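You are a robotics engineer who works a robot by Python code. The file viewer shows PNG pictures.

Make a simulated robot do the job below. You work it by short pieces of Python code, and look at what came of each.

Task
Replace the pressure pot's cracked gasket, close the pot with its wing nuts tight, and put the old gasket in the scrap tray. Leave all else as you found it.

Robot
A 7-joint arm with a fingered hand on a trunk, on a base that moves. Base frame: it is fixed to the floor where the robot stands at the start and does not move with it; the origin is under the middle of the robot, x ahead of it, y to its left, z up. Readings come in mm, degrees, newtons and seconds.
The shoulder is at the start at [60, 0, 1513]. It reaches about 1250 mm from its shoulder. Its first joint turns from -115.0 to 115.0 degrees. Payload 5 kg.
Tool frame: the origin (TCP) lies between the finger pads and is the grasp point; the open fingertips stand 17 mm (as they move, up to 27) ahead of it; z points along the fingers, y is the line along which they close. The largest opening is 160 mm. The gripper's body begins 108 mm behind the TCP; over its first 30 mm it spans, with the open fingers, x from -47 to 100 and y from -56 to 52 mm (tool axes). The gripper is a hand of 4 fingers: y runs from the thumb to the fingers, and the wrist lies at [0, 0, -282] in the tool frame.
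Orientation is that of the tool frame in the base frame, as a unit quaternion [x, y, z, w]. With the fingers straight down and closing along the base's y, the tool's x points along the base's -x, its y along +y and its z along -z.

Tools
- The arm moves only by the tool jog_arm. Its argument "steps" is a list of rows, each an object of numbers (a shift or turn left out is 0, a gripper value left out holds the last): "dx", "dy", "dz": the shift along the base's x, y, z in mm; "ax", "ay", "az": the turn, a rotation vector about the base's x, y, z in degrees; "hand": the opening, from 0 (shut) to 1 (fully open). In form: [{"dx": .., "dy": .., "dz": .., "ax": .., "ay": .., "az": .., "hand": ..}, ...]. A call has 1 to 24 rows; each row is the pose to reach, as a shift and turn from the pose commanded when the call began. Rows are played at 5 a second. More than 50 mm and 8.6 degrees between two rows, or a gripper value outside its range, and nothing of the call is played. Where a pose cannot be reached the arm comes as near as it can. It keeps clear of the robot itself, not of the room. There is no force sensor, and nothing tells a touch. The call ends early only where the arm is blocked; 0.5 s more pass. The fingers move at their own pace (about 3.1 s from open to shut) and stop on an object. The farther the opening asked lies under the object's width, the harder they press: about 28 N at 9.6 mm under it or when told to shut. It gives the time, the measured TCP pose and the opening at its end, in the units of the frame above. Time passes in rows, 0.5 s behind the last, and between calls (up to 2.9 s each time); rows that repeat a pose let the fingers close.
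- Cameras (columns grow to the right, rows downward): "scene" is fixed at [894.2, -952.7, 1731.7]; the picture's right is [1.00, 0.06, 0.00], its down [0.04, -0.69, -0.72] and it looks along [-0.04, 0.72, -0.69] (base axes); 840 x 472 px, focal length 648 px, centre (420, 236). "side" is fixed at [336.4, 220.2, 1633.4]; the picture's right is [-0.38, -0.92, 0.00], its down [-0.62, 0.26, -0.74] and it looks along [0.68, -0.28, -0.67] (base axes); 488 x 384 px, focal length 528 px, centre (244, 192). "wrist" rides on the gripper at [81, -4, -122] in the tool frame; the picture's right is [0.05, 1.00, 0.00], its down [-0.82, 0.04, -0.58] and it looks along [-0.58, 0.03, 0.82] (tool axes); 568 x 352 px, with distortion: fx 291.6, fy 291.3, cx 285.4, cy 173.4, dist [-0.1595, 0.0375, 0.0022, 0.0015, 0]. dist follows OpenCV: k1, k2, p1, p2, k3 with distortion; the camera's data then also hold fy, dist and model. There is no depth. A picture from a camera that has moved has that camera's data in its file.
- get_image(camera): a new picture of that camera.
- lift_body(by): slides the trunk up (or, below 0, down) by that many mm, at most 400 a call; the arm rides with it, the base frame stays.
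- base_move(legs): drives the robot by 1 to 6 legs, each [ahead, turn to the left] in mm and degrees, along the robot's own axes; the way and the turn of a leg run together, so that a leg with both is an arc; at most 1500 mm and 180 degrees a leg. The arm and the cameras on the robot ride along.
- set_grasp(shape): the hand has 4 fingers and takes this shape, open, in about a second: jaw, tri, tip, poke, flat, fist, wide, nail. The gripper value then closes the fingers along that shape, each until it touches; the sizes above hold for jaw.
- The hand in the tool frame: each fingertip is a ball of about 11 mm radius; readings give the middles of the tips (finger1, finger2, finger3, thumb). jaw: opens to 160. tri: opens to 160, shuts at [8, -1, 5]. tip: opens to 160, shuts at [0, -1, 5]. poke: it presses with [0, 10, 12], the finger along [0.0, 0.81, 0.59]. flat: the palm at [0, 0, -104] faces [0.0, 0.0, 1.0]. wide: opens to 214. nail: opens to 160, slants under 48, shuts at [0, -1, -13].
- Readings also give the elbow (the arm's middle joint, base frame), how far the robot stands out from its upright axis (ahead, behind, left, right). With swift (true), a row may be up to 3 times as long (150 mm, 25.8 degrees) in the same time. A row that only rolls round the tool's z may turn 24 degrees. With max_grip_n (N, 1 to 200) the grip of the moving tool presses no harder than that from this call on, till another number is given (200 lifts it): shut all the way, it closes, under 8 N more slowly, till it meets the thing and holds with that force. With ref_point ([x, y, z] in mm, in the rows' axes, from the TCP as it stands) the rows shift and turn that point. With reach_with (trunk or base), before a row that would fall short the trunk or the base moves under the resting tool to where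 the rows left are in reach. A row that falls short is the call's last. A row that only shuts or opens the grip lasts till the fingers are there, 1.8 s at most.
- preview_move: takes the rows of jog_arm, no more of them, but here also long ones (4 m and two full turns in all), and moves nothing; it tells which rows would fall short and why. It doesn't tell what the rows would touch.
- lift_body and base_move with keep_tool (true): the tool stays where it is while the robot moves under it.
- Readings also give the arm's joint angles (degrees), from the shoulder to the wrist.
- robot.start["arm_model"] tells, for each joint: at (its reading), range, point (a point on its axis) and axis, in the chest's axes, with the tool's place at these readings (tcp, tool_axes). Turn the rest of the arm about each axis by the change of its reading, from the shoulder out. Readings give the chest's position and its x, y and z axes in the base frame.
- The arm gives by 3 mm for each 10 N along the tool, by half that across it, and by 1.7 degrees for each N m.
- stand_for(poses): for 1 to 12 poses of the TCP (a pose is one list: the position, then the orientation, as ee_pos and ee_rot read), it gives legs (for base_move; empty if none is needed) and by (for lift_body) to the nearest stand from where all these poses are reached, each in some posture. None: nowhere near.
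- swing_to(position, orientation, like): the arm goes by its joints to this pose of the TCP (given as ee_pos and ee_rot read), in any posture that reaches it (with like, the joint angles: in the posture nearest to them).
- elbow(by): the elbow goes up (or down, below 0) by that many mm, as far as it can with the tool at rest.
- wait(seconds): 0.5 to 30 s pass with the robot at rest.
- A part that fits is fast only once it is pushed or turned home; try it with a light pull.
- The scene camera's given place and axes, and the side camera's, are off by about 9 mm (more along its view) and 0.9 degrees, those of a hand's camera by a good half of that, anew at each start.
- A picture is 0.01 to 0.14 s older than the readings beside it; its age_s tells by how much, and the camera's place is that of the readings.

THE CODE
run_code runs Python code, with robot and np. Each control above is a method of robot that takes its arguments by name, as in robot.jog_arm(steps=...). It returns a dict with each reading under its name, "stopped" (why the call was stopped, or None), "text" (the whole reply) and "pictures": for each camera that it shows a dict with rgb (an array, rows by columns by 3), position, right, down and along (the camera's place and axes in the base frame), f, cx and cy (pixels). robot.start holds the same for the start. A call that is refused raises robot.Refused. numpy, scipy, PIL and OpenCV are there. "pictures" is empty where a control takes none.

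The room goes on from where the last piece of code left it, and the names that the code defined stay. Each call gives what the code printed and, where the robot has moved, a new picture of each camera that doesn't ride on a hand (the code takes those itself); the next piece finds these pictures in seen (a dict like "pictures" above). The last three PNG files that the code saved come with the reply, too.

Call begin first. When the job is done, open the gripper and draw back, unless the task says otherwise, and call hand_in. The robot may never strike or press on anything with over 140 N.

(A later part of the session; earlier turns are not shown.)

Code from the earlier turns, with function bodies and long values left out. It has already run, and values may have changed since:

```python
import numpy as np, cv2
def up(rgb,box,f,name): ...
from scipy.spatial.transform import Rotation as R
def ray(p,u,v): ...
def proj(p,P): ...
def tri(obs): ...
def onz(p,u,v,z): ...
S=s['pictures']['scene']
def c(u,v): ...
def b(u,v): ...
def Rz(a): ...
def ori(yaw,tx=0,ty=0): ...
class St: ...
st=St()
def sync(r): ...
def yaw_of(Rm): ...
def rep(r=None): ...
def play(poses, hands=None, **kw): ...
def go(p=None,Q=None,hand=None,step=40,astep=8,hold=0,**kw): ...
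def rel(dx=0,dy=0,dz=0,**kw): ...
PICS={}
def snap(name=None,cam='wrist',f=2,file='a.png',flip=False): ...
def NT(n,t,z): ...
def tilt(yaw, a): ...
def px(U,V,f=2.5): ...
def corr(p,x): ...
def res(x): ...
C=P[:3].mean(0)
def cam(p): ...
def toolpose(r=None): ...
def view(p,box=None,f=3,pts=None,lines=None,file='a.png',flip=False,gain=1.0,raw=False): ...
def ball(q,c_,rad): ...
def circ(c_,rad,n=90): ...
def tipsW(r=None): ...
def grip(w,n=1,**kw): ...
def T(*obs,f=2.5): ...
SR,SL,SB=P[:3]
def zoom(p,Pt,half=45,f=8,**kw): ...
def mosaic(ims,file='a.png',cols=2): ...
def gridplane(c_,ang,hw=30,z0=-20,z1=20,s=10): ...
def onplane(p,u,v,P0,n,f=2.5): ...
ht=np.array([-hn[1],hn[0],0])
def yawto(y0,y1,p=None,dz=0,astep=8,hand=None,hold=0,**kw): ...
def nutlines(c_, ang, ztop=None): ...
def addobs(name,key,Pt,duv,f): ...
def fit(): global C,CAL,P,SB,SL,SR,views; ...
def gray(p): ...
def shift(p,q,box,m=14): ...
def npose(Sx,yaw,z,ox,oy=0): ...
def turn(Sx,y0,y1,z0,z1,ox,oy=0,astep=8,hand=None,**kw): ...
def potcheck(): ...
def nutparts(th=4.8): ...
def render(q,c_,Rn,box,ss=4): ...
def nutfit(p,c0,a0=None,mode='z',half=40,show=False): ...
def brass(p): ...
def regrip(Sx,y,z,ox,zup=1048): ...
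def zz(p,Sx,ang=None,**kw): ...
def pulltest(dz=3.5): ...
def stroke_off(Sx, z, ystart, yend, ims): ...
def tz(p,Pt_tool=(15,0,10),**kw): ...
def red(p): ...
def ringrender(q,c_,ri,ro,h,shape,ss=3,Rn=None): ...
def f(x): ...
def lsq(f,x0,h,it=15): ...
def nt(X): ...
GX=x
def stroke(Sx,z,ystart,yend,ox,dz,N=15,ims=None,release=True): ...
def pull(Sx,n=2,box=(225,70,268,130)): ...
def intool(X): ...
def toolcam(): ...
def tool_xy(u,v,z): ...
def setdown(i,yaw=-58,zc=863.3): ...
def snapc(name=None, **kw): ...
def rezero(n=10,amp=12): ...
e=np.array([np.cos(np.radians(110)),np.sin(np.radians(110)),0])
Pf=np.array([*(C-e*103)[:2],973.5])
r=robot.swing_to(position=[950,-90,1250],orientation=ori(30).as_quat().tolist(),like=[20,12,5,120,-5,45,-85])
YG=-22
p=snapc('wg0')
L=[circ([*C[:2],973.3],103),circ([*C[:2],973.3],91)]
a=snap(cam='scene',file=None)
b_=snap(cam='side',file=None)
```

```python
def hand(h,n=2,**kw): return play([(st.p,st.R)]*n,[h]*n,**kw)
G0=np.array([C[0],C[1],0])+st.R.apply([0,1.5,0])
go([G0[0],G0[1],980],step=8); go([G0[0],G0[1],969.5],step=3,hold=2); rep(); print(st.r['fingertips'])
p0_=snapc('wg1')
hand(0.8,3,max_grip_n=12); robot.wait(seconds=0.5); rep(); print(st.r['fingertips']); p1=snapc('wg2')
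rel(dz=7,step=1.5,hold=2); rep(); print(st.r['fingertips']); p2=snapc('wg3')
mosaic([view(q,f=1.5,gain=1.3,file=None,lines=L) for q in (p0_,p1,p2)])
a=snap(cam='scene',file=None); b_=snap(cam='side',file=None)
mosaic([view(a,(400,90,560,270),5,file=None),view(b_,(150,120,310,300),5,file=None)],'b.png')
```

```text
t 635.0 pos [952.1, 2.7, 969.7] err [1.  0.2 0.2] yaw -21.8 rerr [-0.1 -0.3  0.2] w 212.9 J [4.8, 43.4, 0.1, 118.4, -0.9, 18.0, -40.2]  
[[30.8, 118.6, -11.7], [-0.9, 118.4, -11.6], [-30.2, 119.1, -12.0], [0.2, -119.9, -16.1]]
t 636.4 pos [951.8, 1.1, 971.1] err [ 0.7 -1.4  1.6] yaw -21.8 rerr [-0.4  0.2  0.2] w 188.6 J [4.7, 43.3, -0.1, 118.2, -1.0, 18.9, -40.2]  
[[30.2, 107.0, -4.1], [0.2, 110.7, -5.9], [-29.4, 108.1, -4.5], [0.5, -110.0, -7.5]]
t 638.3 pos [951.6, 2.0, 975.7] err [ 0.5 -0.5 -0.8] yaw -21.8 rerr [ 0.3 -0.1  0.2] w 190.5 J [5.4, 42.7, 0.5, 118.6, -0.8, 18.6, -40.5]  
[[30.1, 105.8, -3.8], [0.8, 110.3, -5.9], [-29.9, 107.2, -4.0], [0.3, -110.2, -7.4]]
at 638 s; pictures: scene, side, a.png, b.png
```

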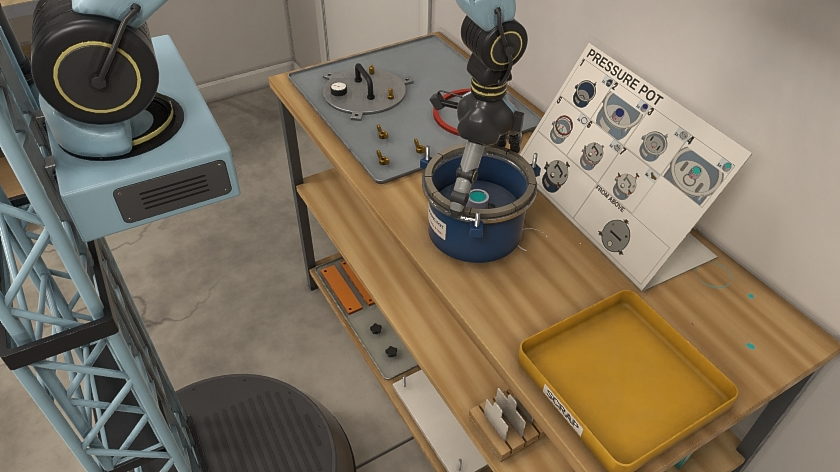

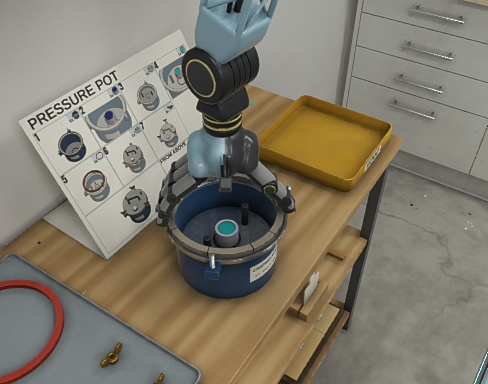

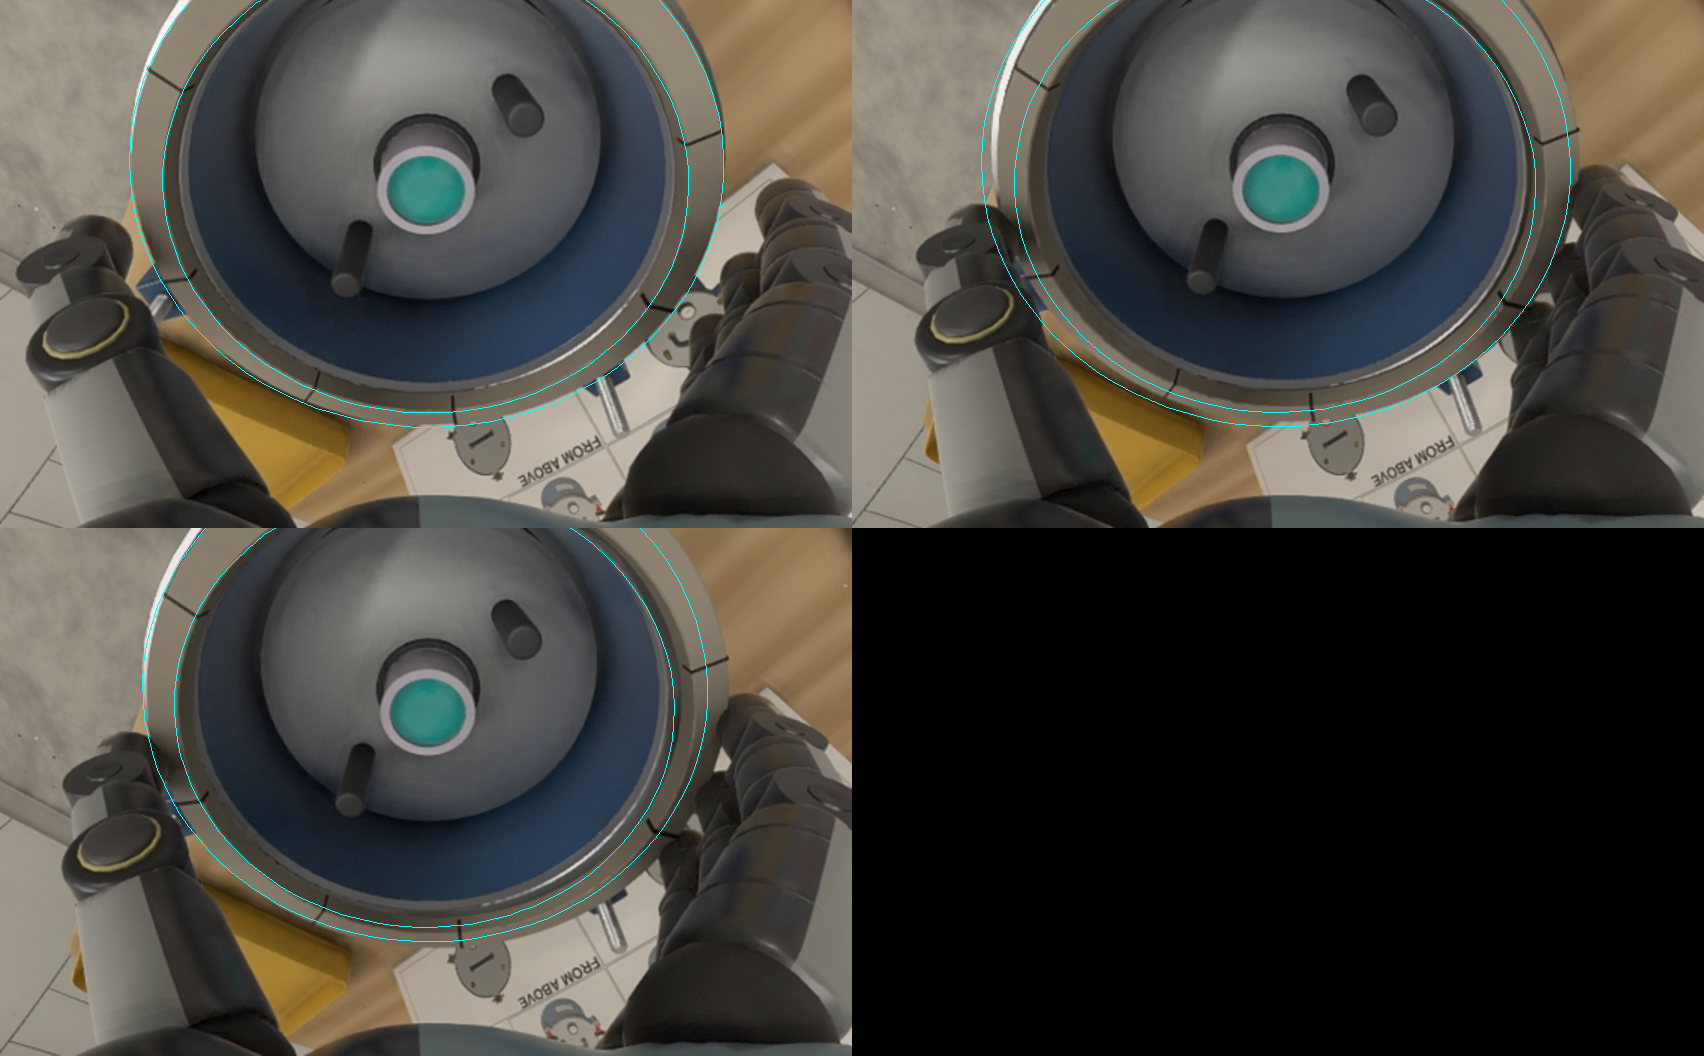

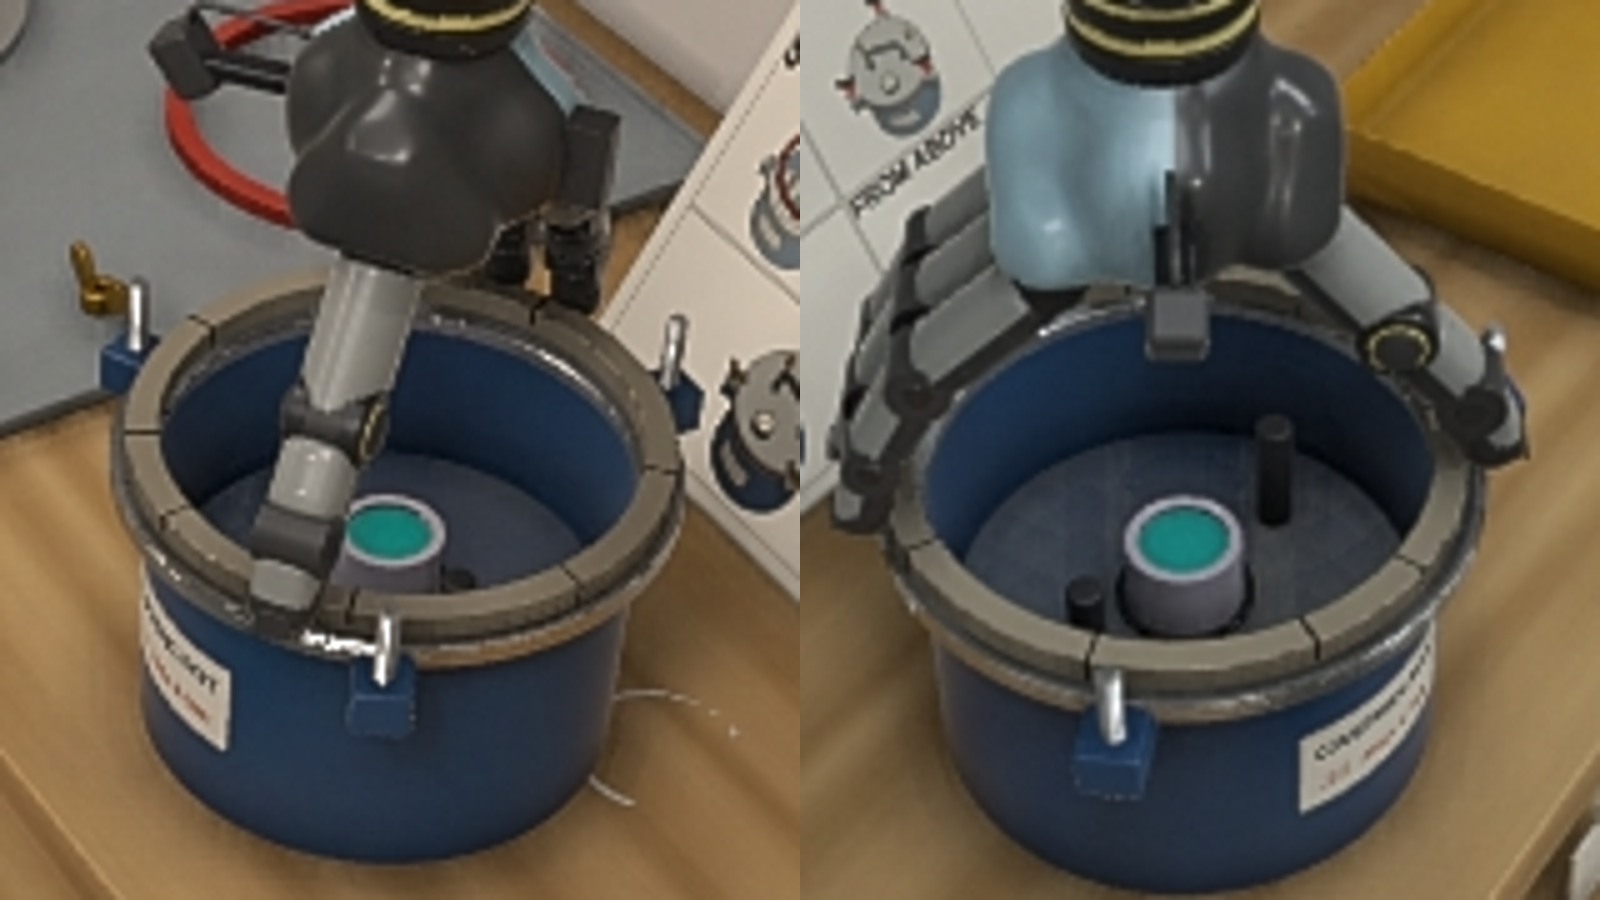

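```python
def gk(a,b_): return [shift(a,b_,bx,m=8) for bx in ((100,35,140,70),(455,78,492,105),(200,240,230,268))]
robot.wait(seconds=3); p3=snapc(); print(gk(p2,p3))
rel(dz=40,step=6,hold=1); p4=snapc('wg4'); print(gk(p2,p4)); rep(); print(st.r['fingertips'])
view(p4,f=2.5,gain=1.3); potcheck()
print([T(*o) for o in ([('o1',577,688),('wg0',592,690)],)])
for nm,uvs in dict(o1=[(577,688),(910,680),(880,822),(622,825)],wide=[(0,35),(265,5),(370,375)],tip30=[(58,165),(535,118),(588,545)]).items():
    print(nm,[nt(onplane(PICS[nm],u,v,[0,0,878],np.array([0,0,1.]))) for u,v in uvs])
print([nt(onz(S,u,v,893)) for u,v in ((519,345),(628,290),(739,393),(615,474))])
```

```text
[array([ 1.64, -1.01,  0.98]), array([-4.35, -1.51,  0.99]), array([-1.27, -2.43,  0.99])]
[array([-5.36,  0.53,  0.54]), array([ 8.  , -8.  ,  0.23]), array([-8.  ,  8.  ,  0.39])]
t 643.4 pos [950.7, 3.3, 1016.4] err [-0.4  0.8 -0.1] yaw -21.8 rerr [0.2 0.1 0.2] w 173.4 J [5.5, 38.3, 0.7, 119.3, -0.9, 22.3, -40.4]  
[[30.1, 98.5, 2.1], [0.2, 97.0, 2.9], [-29.9, 97.4, 2.0], [-0.4, -97.9, 0.5]]
pot shift px scene [ 0.17 -0.02  0.83] side [-0.16  0.08  0.91]
[(array([ 916.8,    2.6, 1099.2]), [6.7, 6.7])]
o1 [array([708., 808.]), array([953., 794.]), array([ 966., 1019.]), array([ 724., 1028.])]
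wide [array([715., 934.]), array([708., 778.]), array([923., 765.])]
tip30 [array([ 723., 1035.]), array([702., 798.]), array([944., 782.])]
[array([695., 802.]), array([927., 794.]), array([ 935., 1031.]), array([ 688., 1042.])]
at 643 s; pictures: scene, side, a.png
```

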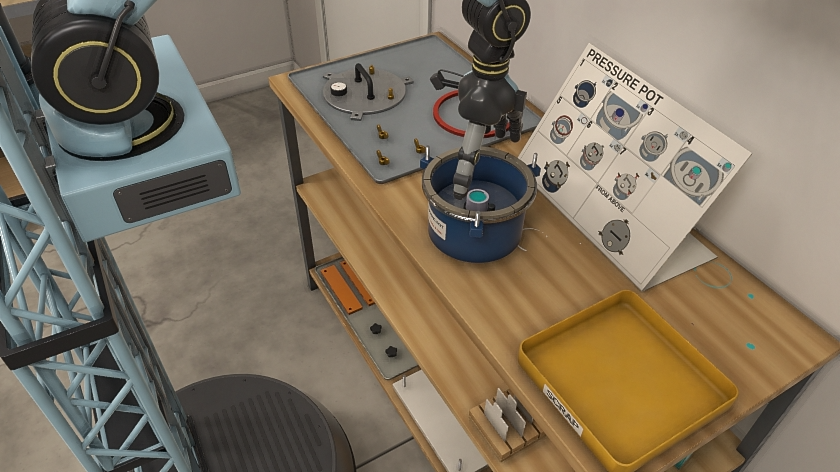

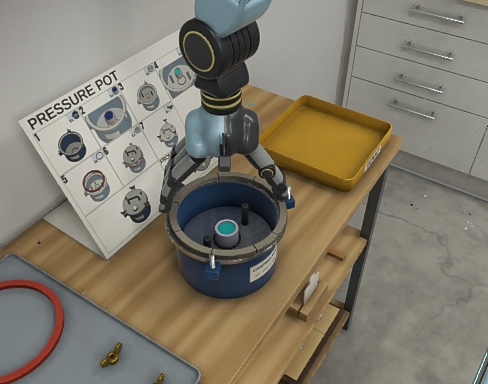

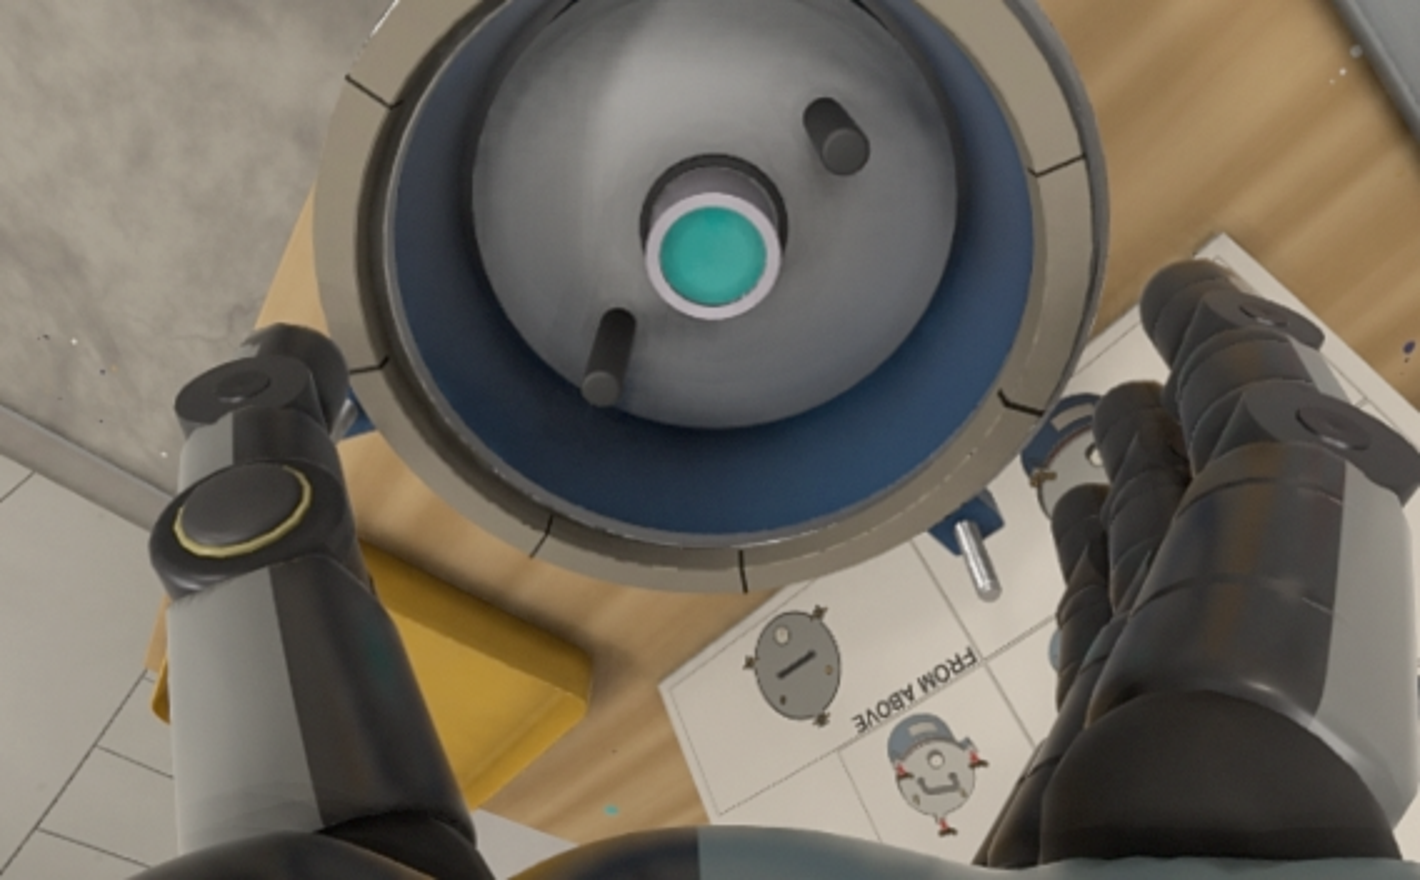

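```python
go([G0[0],G0[1],1100]); st.r=robot.set_grasp(shape='nail'); robot.wait(seconds=0.5)
go([C[0]-50,C[1]-30,1090],ori(28.4),hold=1); st.yaw=28.4; p=snapc('o5'); view(p,f=2.5,gain=1.3,file='a.png',lines=L)
go(NT(760,720,1080),ori(90),hold=1); st.yaw=90
ims=[];ims2=[]
for w in (48,30,20,12,0):
    grip(w,3,max_grip_n=200); print(w,st.r['gripper_width'],st.r['fingertips']); p=snapc()
    if w!=20:
        ims.append(view(p,(160,70,420,250),3,gain=1.6,file=None,lines=[ball(cam(p),t,r_) for t,r_ in zip(tipsW(),(11,11,11,13))]))
        a=snap(cam='scene',file=None); ims2.append(zoom(a,st.p,half=60,f=6,file=None,gain=1.4))
mosaic(ims,'b.png'); mosaic(ims2,'c.png'); rep()
```

```text
48 48.2 [[29.9, 124.8, -14.6], [0.3, 34.3, -12.6], [-29.8, 123.3, -13.1], [0.3, -37.2, -12.8]]
30 29.7 [[30.1, 124.6, -13.8], [0.4, 25.4, -11.0], [-29.8, 123.3, -13.1], [0.1, -27.4, -14.0]]
20 19.2 [[28.9, 125.0, -15.5], [0.2, 21.0, -11.2], [-29.4, 123.7, -15.5], [-0.1, -22.9, -13.9]]
12 11.3 [[31.3, 123.7, -15.2], [-0.5, 16.5, -12.7], [-30.1, 121.8, -12.5], [-0.1, -19.5, -14.0]]
0 0.1 [[29.8, 112.6, -6.1], [-0.6, 7.0, -12.6], [-30.1, 111.9, -5.1], [-0.5, -10.1, -15.0]]
t 659.6 pos [1026.3, -215.3, 1076.7] err [ 1.5 -1.6 -3.3] yaw 90.0 rerr [-0.1  0.1  0. ] w 0.1 J [51.4, 36.5, 28.6, 117.1, -31.0, 33.9, -149.2]
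at 660 s; pictures: scene, side, a.png, b.png, c.png
```

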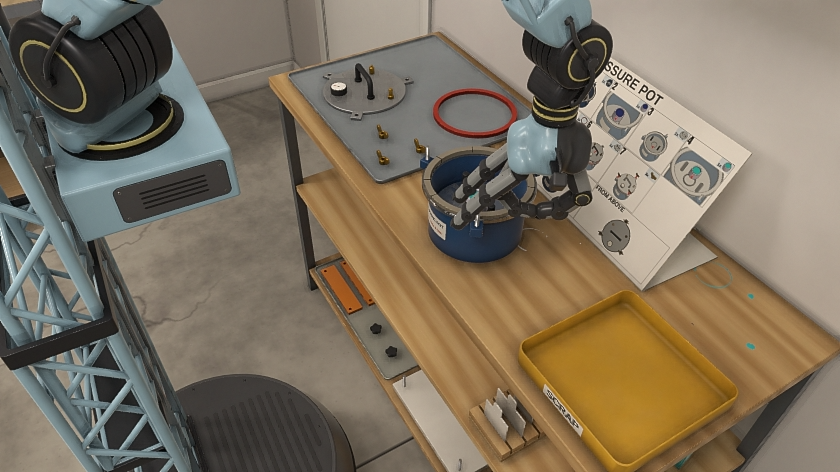

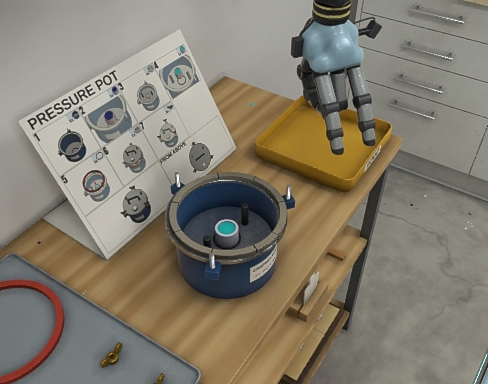

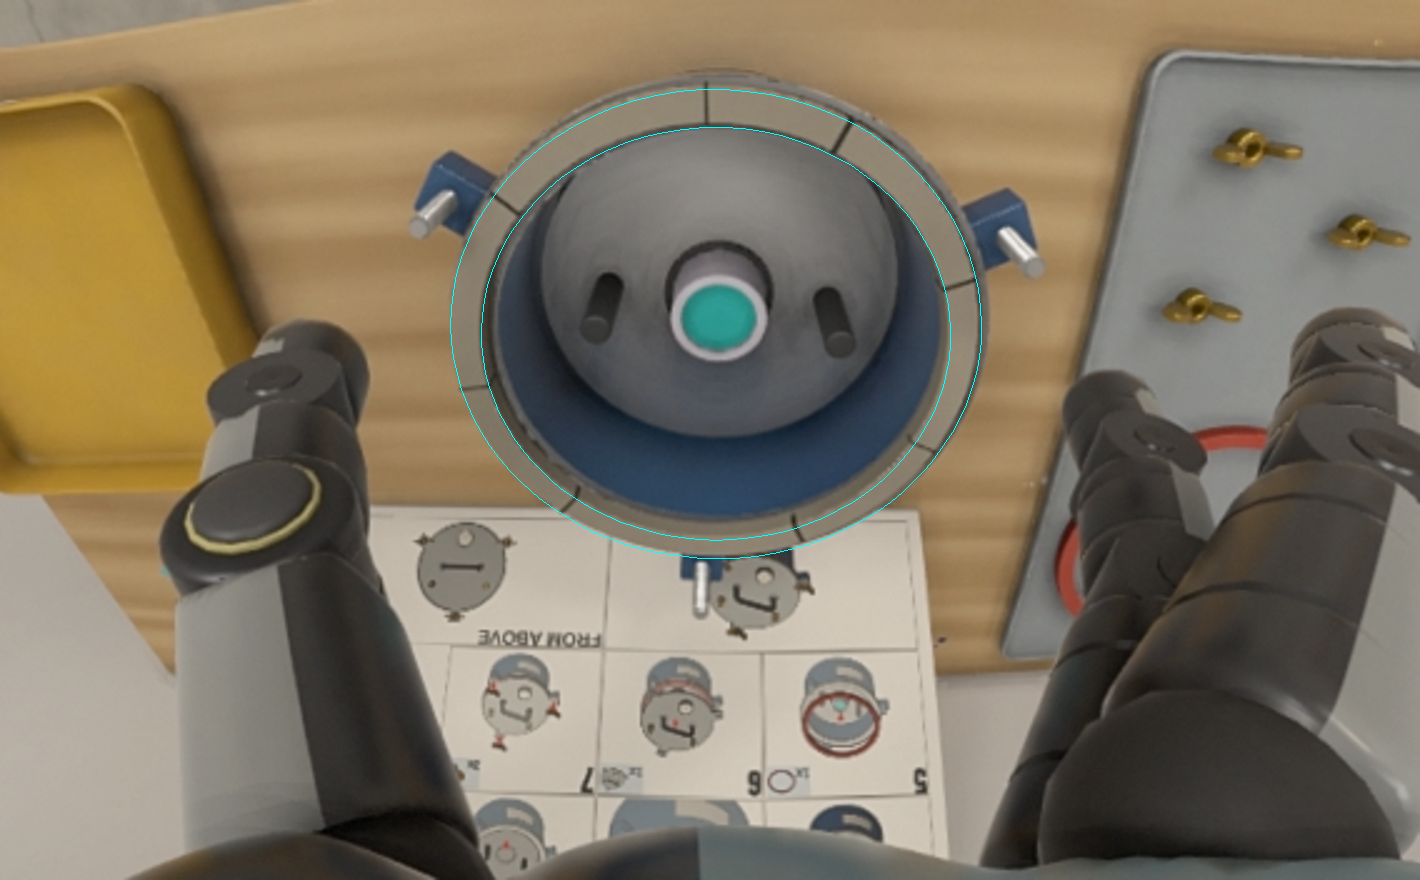

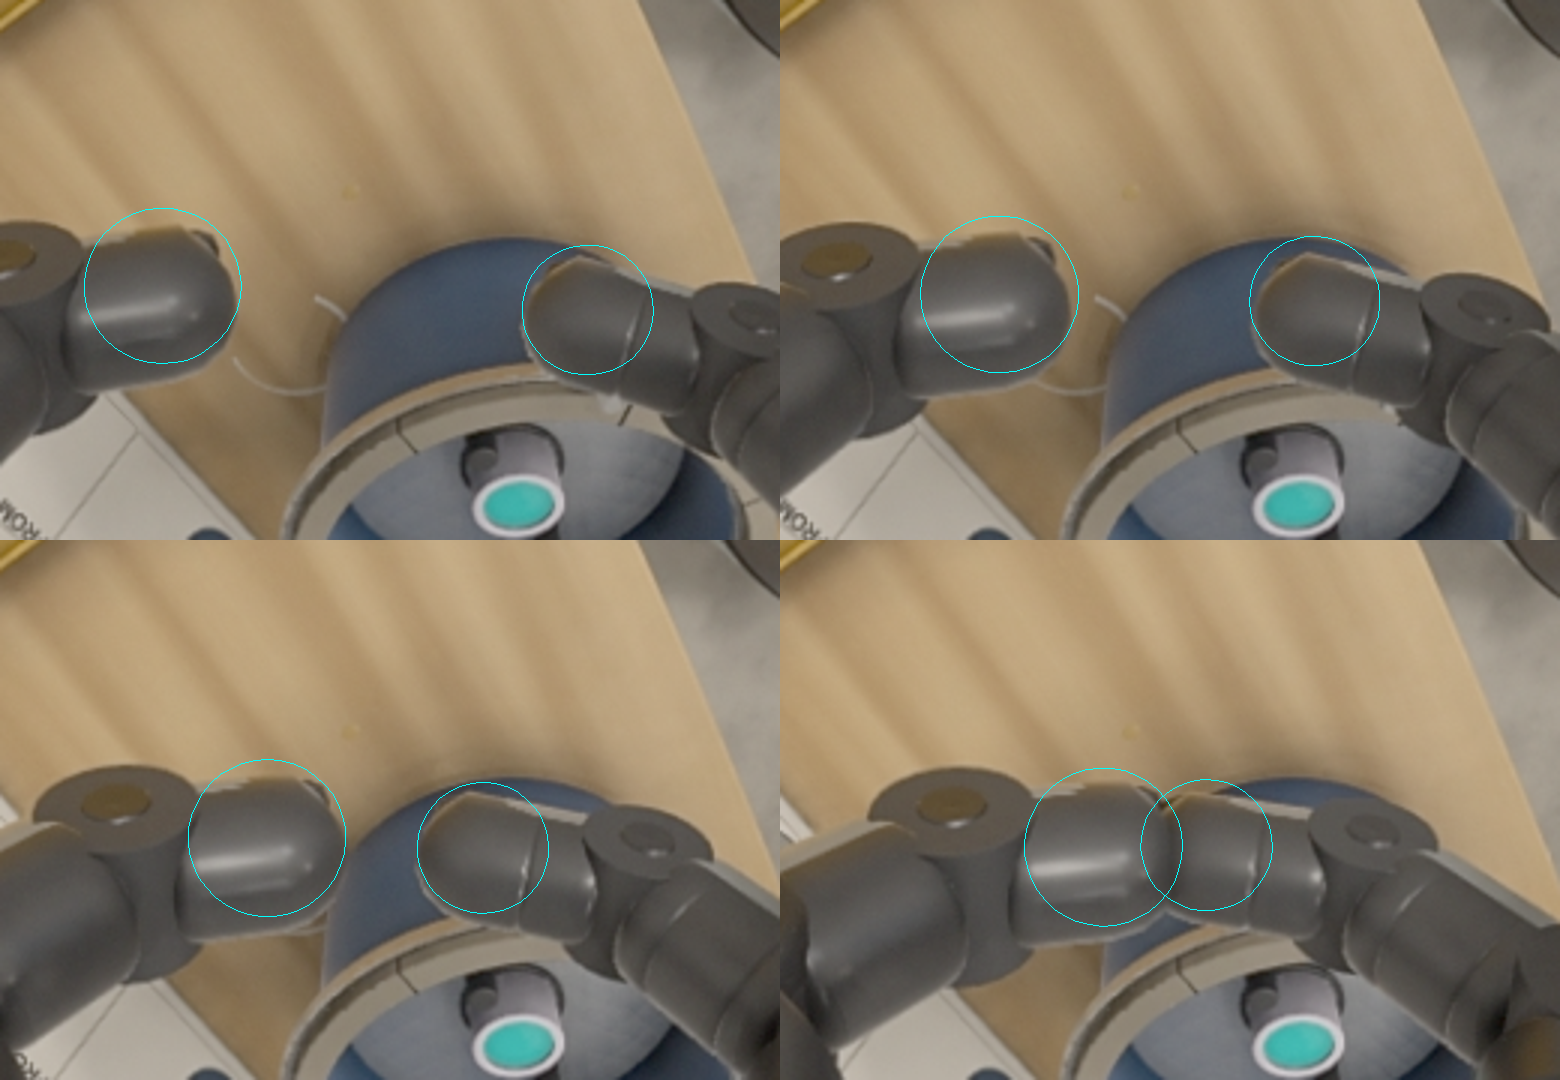

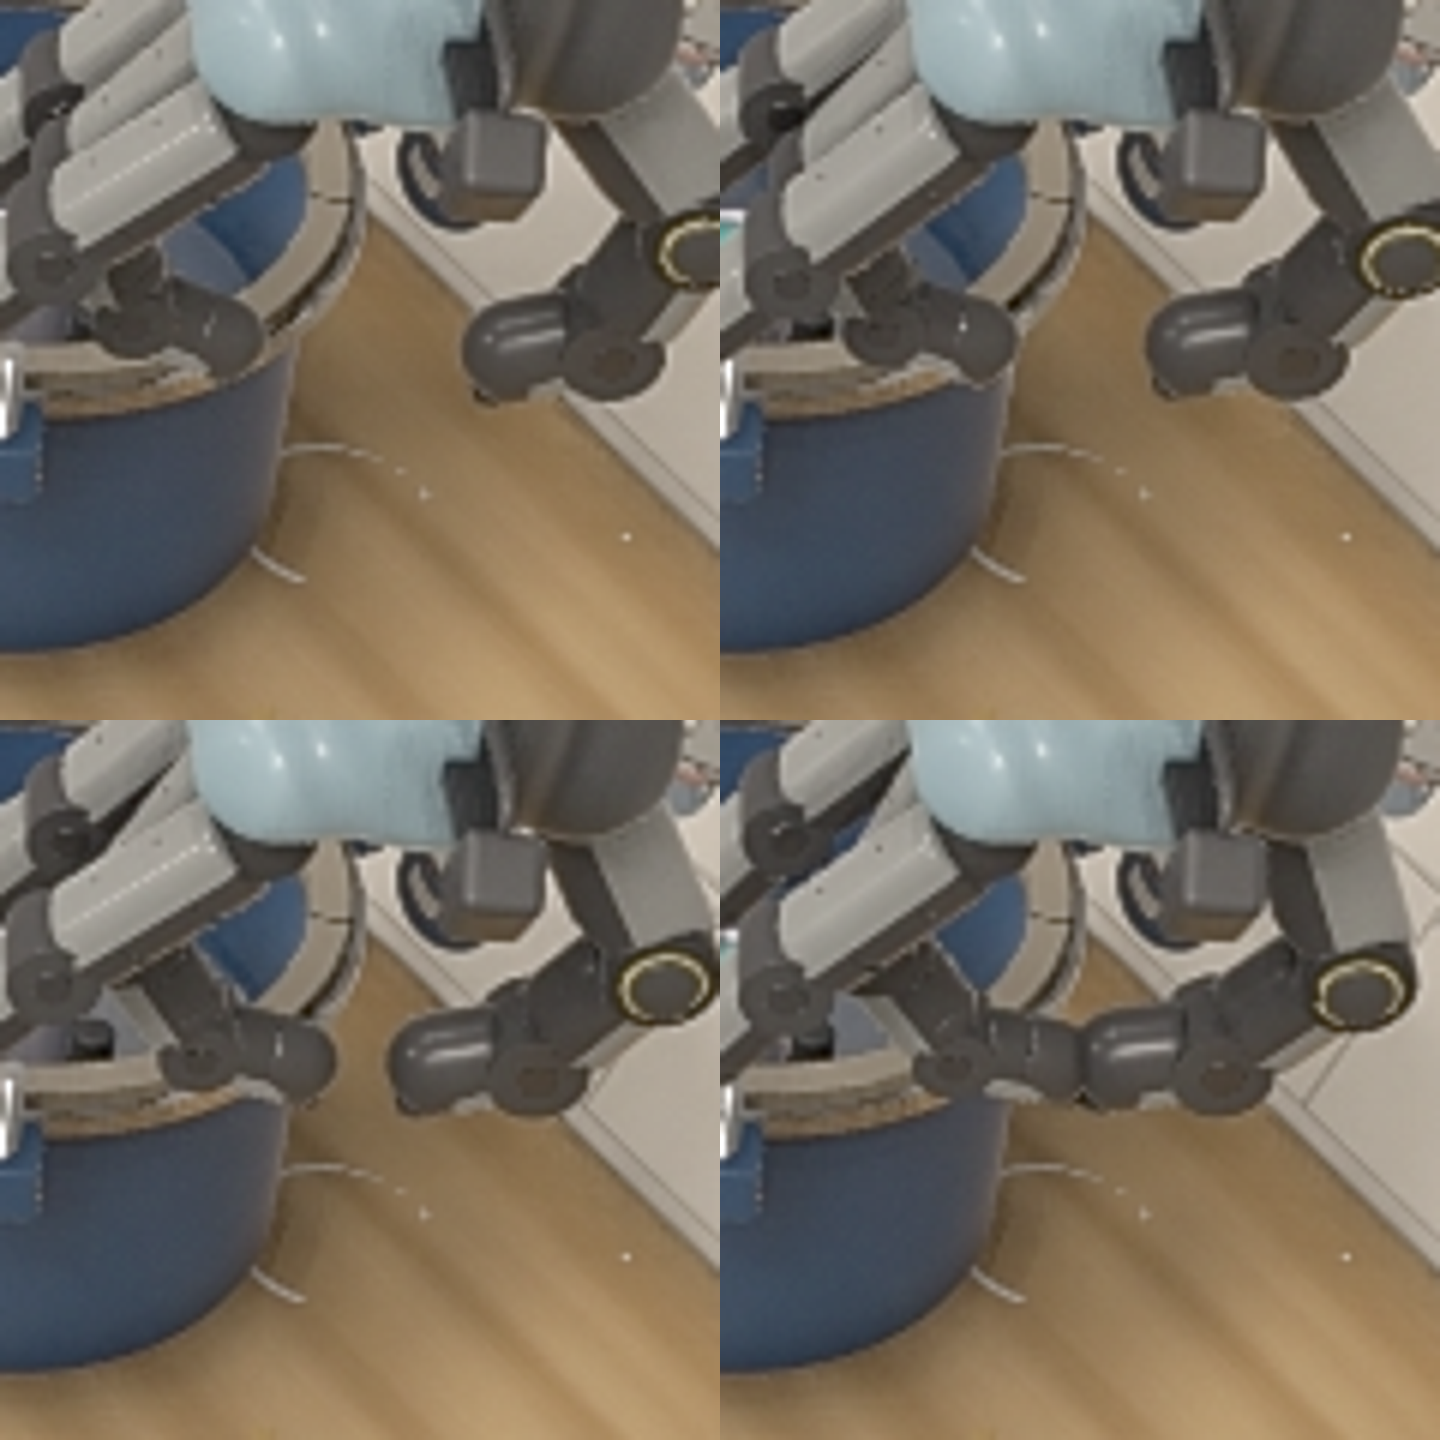

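```python
grip(48,2); go(NT(740,620,1090),ori(30)); go(NT(800,300,1090),ori(-30)); go(NT(926,145,1000),ori(-61.6)); st.yaw=-61.6
st.r=robot.elbow(by=200)
grip(26,2)
go(NT(926,145,900),step=20,hold=2); rep(); p=snapc('ng0')
MAT=842.5
def ringfit(pics,x0,fixed=None,h=8.5,ri=91.3,ro=103,tilt_=False,verbose=True):
    ms=[red(p) for p in pics]; ws=[cv2.dilate((m>.5).astype(np.uint8),np.ones((5,5))) for m in ms]
    for p,w,m in zip(pics,ws,ms):
        dark=(p['rgb'].max(2)<70)&(m<.5); w[cv2.dilate(dark.astype(np.uint8),np.ones((5,5)))>0]=0
    qs=[cam(p) if 'dist' in p else p for p in pics]
    def unpack(x):
        if tilt_: return np.array(x[:3]),R.from_rotvec([x[3],x[4],0],degrees=True)
        return np.array([x[0],x[1],fixed]),None
    def f(x):
        c_,Rn=unpack(x); return np.concatenate([cv2.GaussianBlur(ringrender(q,c_,ri,ro,h,m.shape,Rn=Rn)-m,(0,0),1.2)[w>0] for q,m,w in zip(qs,ms,ws)])
    x,e=lsq(f,x0,[.4]*3+[.3]*2 if tilt_ else [.4]*2,it=10); return x,e
x,e=ringfit([p],GX[:2],MAT); print(x,e); NG=np.array([*x,MAT])
view(p,f=2.5,gain=1.3,lines=[circ(NG+[0,0,8.5],103),circ(NG+[0,0,8.5],91.3),circ(NG,103)])
```

```text
t 671.3 pos [864.3, 363.6, 899.9] err [ 0.1  0.8 -0.1] yaw -61.6 rerr [-0.   0.2  0. ] w 26.1 J [-29.8, 61.3, -8.1, 86.6, 13.1, 33.0, 18.3]  
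[947.98329539 413.43386564] 20.39209779854339
at 671 s; pictures: scene, side, a.png
```

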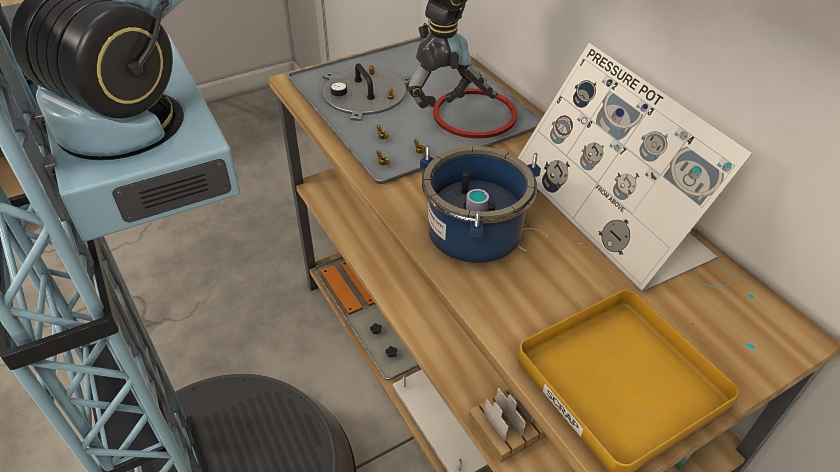

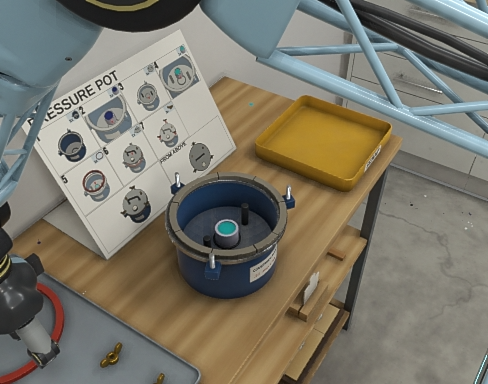

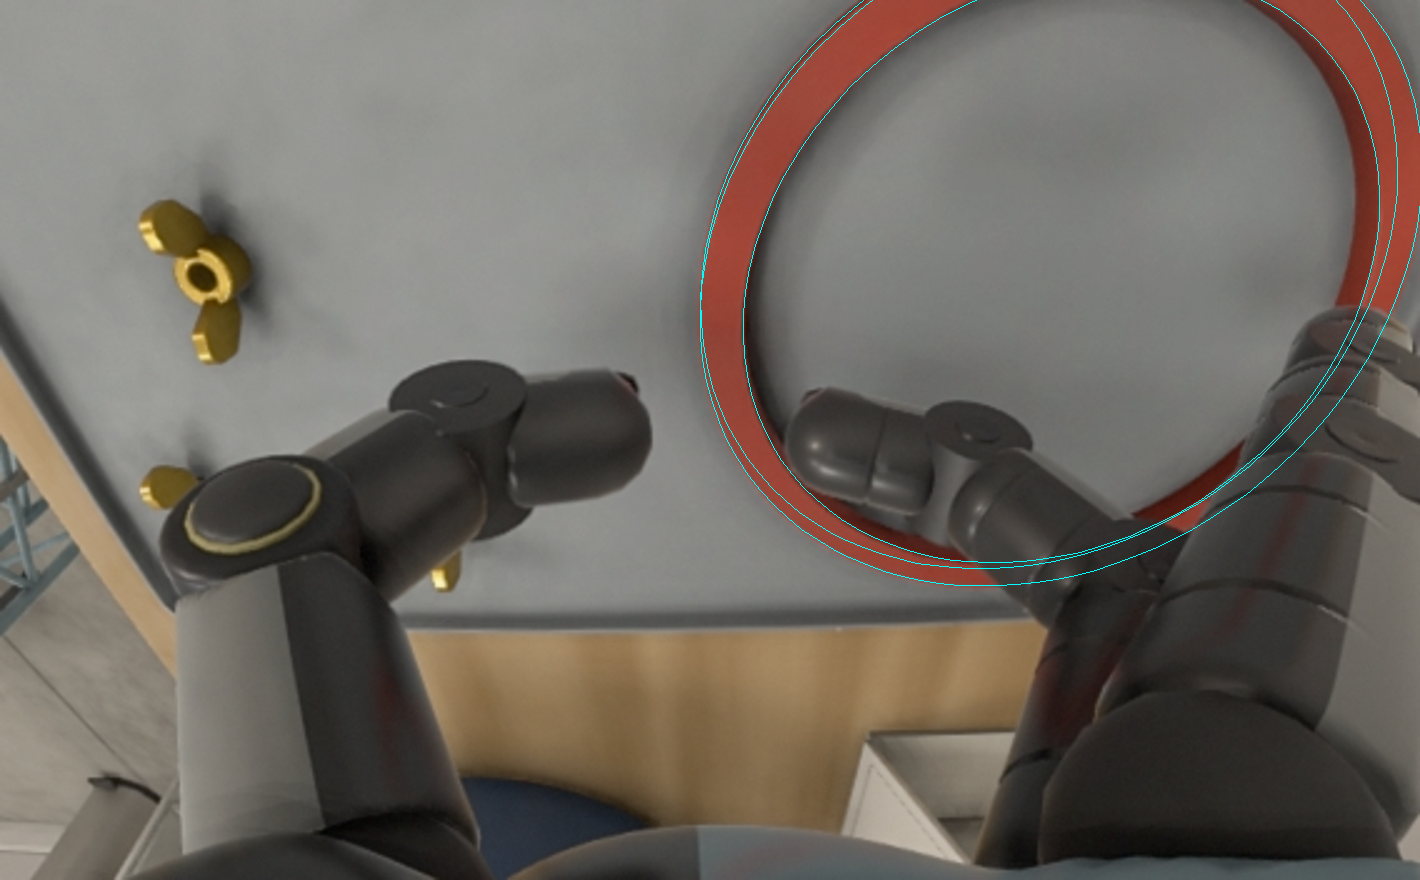

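```python
def gpose(c_,yaw,z,r_=97.2):
    Q=ori(yaw); return np.array([c_[0],c_[1],z])-Q.apply([0,r_,0]),Q
go(*gpose(NG,-61.6,860),step=10); go(*gpose(NG,-61.6,849),step=4,hold=2); prev=ref=snapc()
for z in (847,845.5,844,842.5,841,839.5):
    go(*gpose(NG,-61.6,z),hold=2); p=snapc()
    bg=shift(prev,p,(0,130,70,200),m=6); th=shift(ref,p,(205,150,258,200),m=5); f2=shift(ref,p,(318,158,365,200),m=5); prev=p
    print(z,(np.array(st.r['ee_pos'])-st.p).round(1),'bg',bg,'thumb',th,'f2',f2)
    if np.hypot(*bg[:2])<0.8: break
view(p,f=2.5,gain=1.5); print(st.r['fingertips'])
```

```text
847 [ 0.   0.4 -0.3] bg [0.   1.75 0.96] thumb [ 0. -0.  1.] f2 [-0.    0.01  1.  ]
845.5 [-0.6  0.4 -0.1] bg [0.   1.75 0.96] thumb [ 0.01 -0.02  0.99] f2 [-0.01  0.01  1.  ]
844 [-0.3  0.5 -0.7] bg [0.   2.25 0.91] thumb [-0.01 -0.04  0.99] f2 [ 0.01 -0.01  0.99]
842.5 [0.8 0.6 0.4] bg [0.   1.25 0.94] thumb [ 0.01 -0.    0.99] f2 [-0.15  0.14  0.99]
841 [0.8 0.7 1.6] bg [0.   0.5  0.99] thumb [0.06 0.21 0.99] f2 [-0.3   0.45  0.98]
[[30.0, 124.9, -15.3], [0.6, 22.6, -11.6], [-29.8, 122.0, -13.5], [0.3, -25.4, -14.1]]
at 678 s; pictures: scene, side, a.png
```

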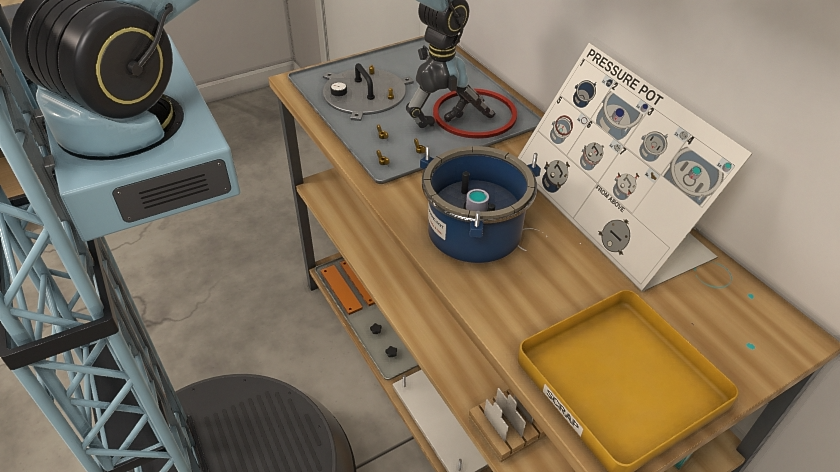

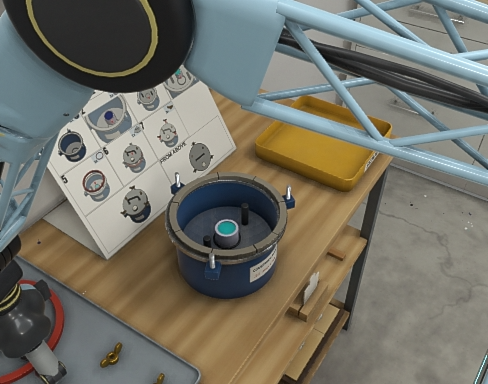

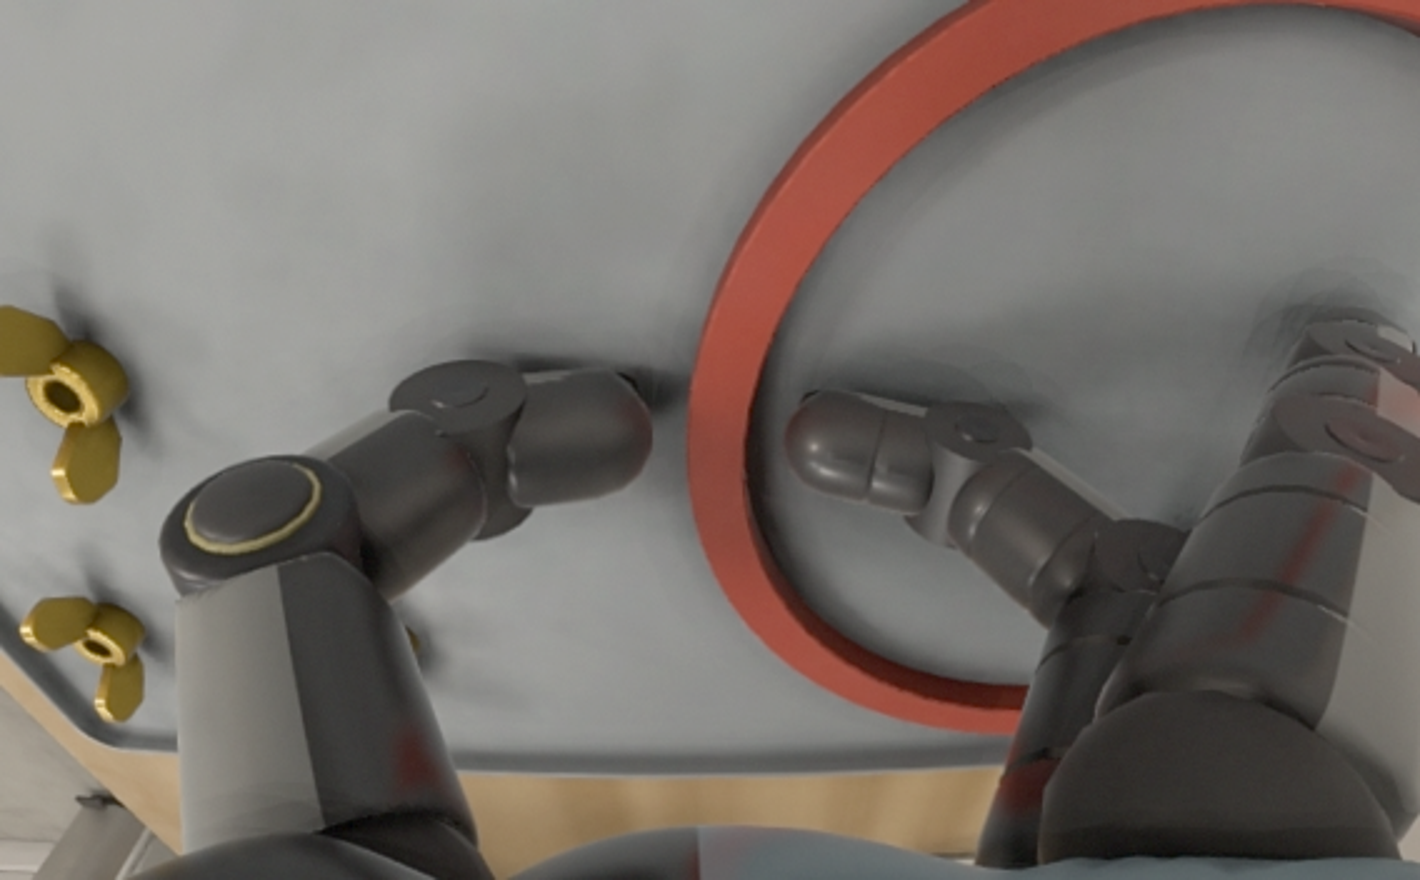

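```python
go(*gpose(NG,-61.6,841.8),hold=1)
grip(0,4,max_grip_n=5); print(st.r['gripper_width'],st.r['fingertips']); pa=snapc('ng1')
grip(0,3,max_grip_n=20); print(st.r['gripper_width'],st.r['fingertips']); pb=snapc('ng2')
def ringpose(p,x0):
    x,e=ringfit([p],x0,tilt_=True); c_=x[:3]; Rn=R.from_rotvec([x[3],x[4],0],degrees=True)
    p0,Q=p['cmd']; ct=Q.inv().apply(c_-p0); rt=Q.inv().apply([x[3],x[4],0])
    zg=(c_+Rn.apply(Q.apply([0,-97.2,0])))[2]
    print('  ring',x.round(1),'in tool',ct.round(1),'tilt tool xy',rt[:2].round(1),'bottom at grip rel TCP %.1f'%(zg-p0[2]),'e %.0f'%e); return x
x=ringpose(pb,[*NG,0,0])
rel(dz=24,step=8,hold=1); pc=snapc('ng3'); print(st.r['gripper_width'],st.r['fingertips']); x=ringpose(pc,x+[0,0,18,0,0])
robot.wait(seconds=3); pd=snapc('ng4'); x=ringpose(pd,x)
mosaic([view(q,f=1.5,gain=1.5,file=None) for q in (pa,pb,pc,pd)])
```

```text
8.5 [[30.0, 124.9, -15.3], [0.1, 14.0, -11.4], [-29.5, 121.9, -12.2], [0.1, -17.2, -14.1]]
5.0 [[29.2, 115.1, -6.0], [-0.4, 11.7, -12.7], [-30.0, 114.8, -6.2], [-0.2, -16.3, -15.0]]
  ring [943.4 418.8 845.9   1.4   1.4] in tool [ 6.9 95.7 -4.1] tilt tool xy [0.5 1.9] bottom at grip rel TCP 5.0 e 33
5.0 [[29.1, 97.3, 4.4], [0.3, 10.9, -11.5], [-29.7, 98.2, 4.1], [-0.2, -16.3, -15.0]]
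  ring [ 9.424e+02  4.202e+02  8.598e+02 -5.000e-01  3.200e+00] in tool [ 8.6 95.5  6. ] tilt tool xy [3.  1.1] bottom at grip rel TCP -0.8 e 284
  ring [942.6 419.3 855.7  -2.3   4.8] in tool [ 7.7 95.3 10.1] tilt tool xy [5.3 0.2] bottom at grip rel TCP -1.1 e 31
at 685 s; pictures: scene, side, a.png
```

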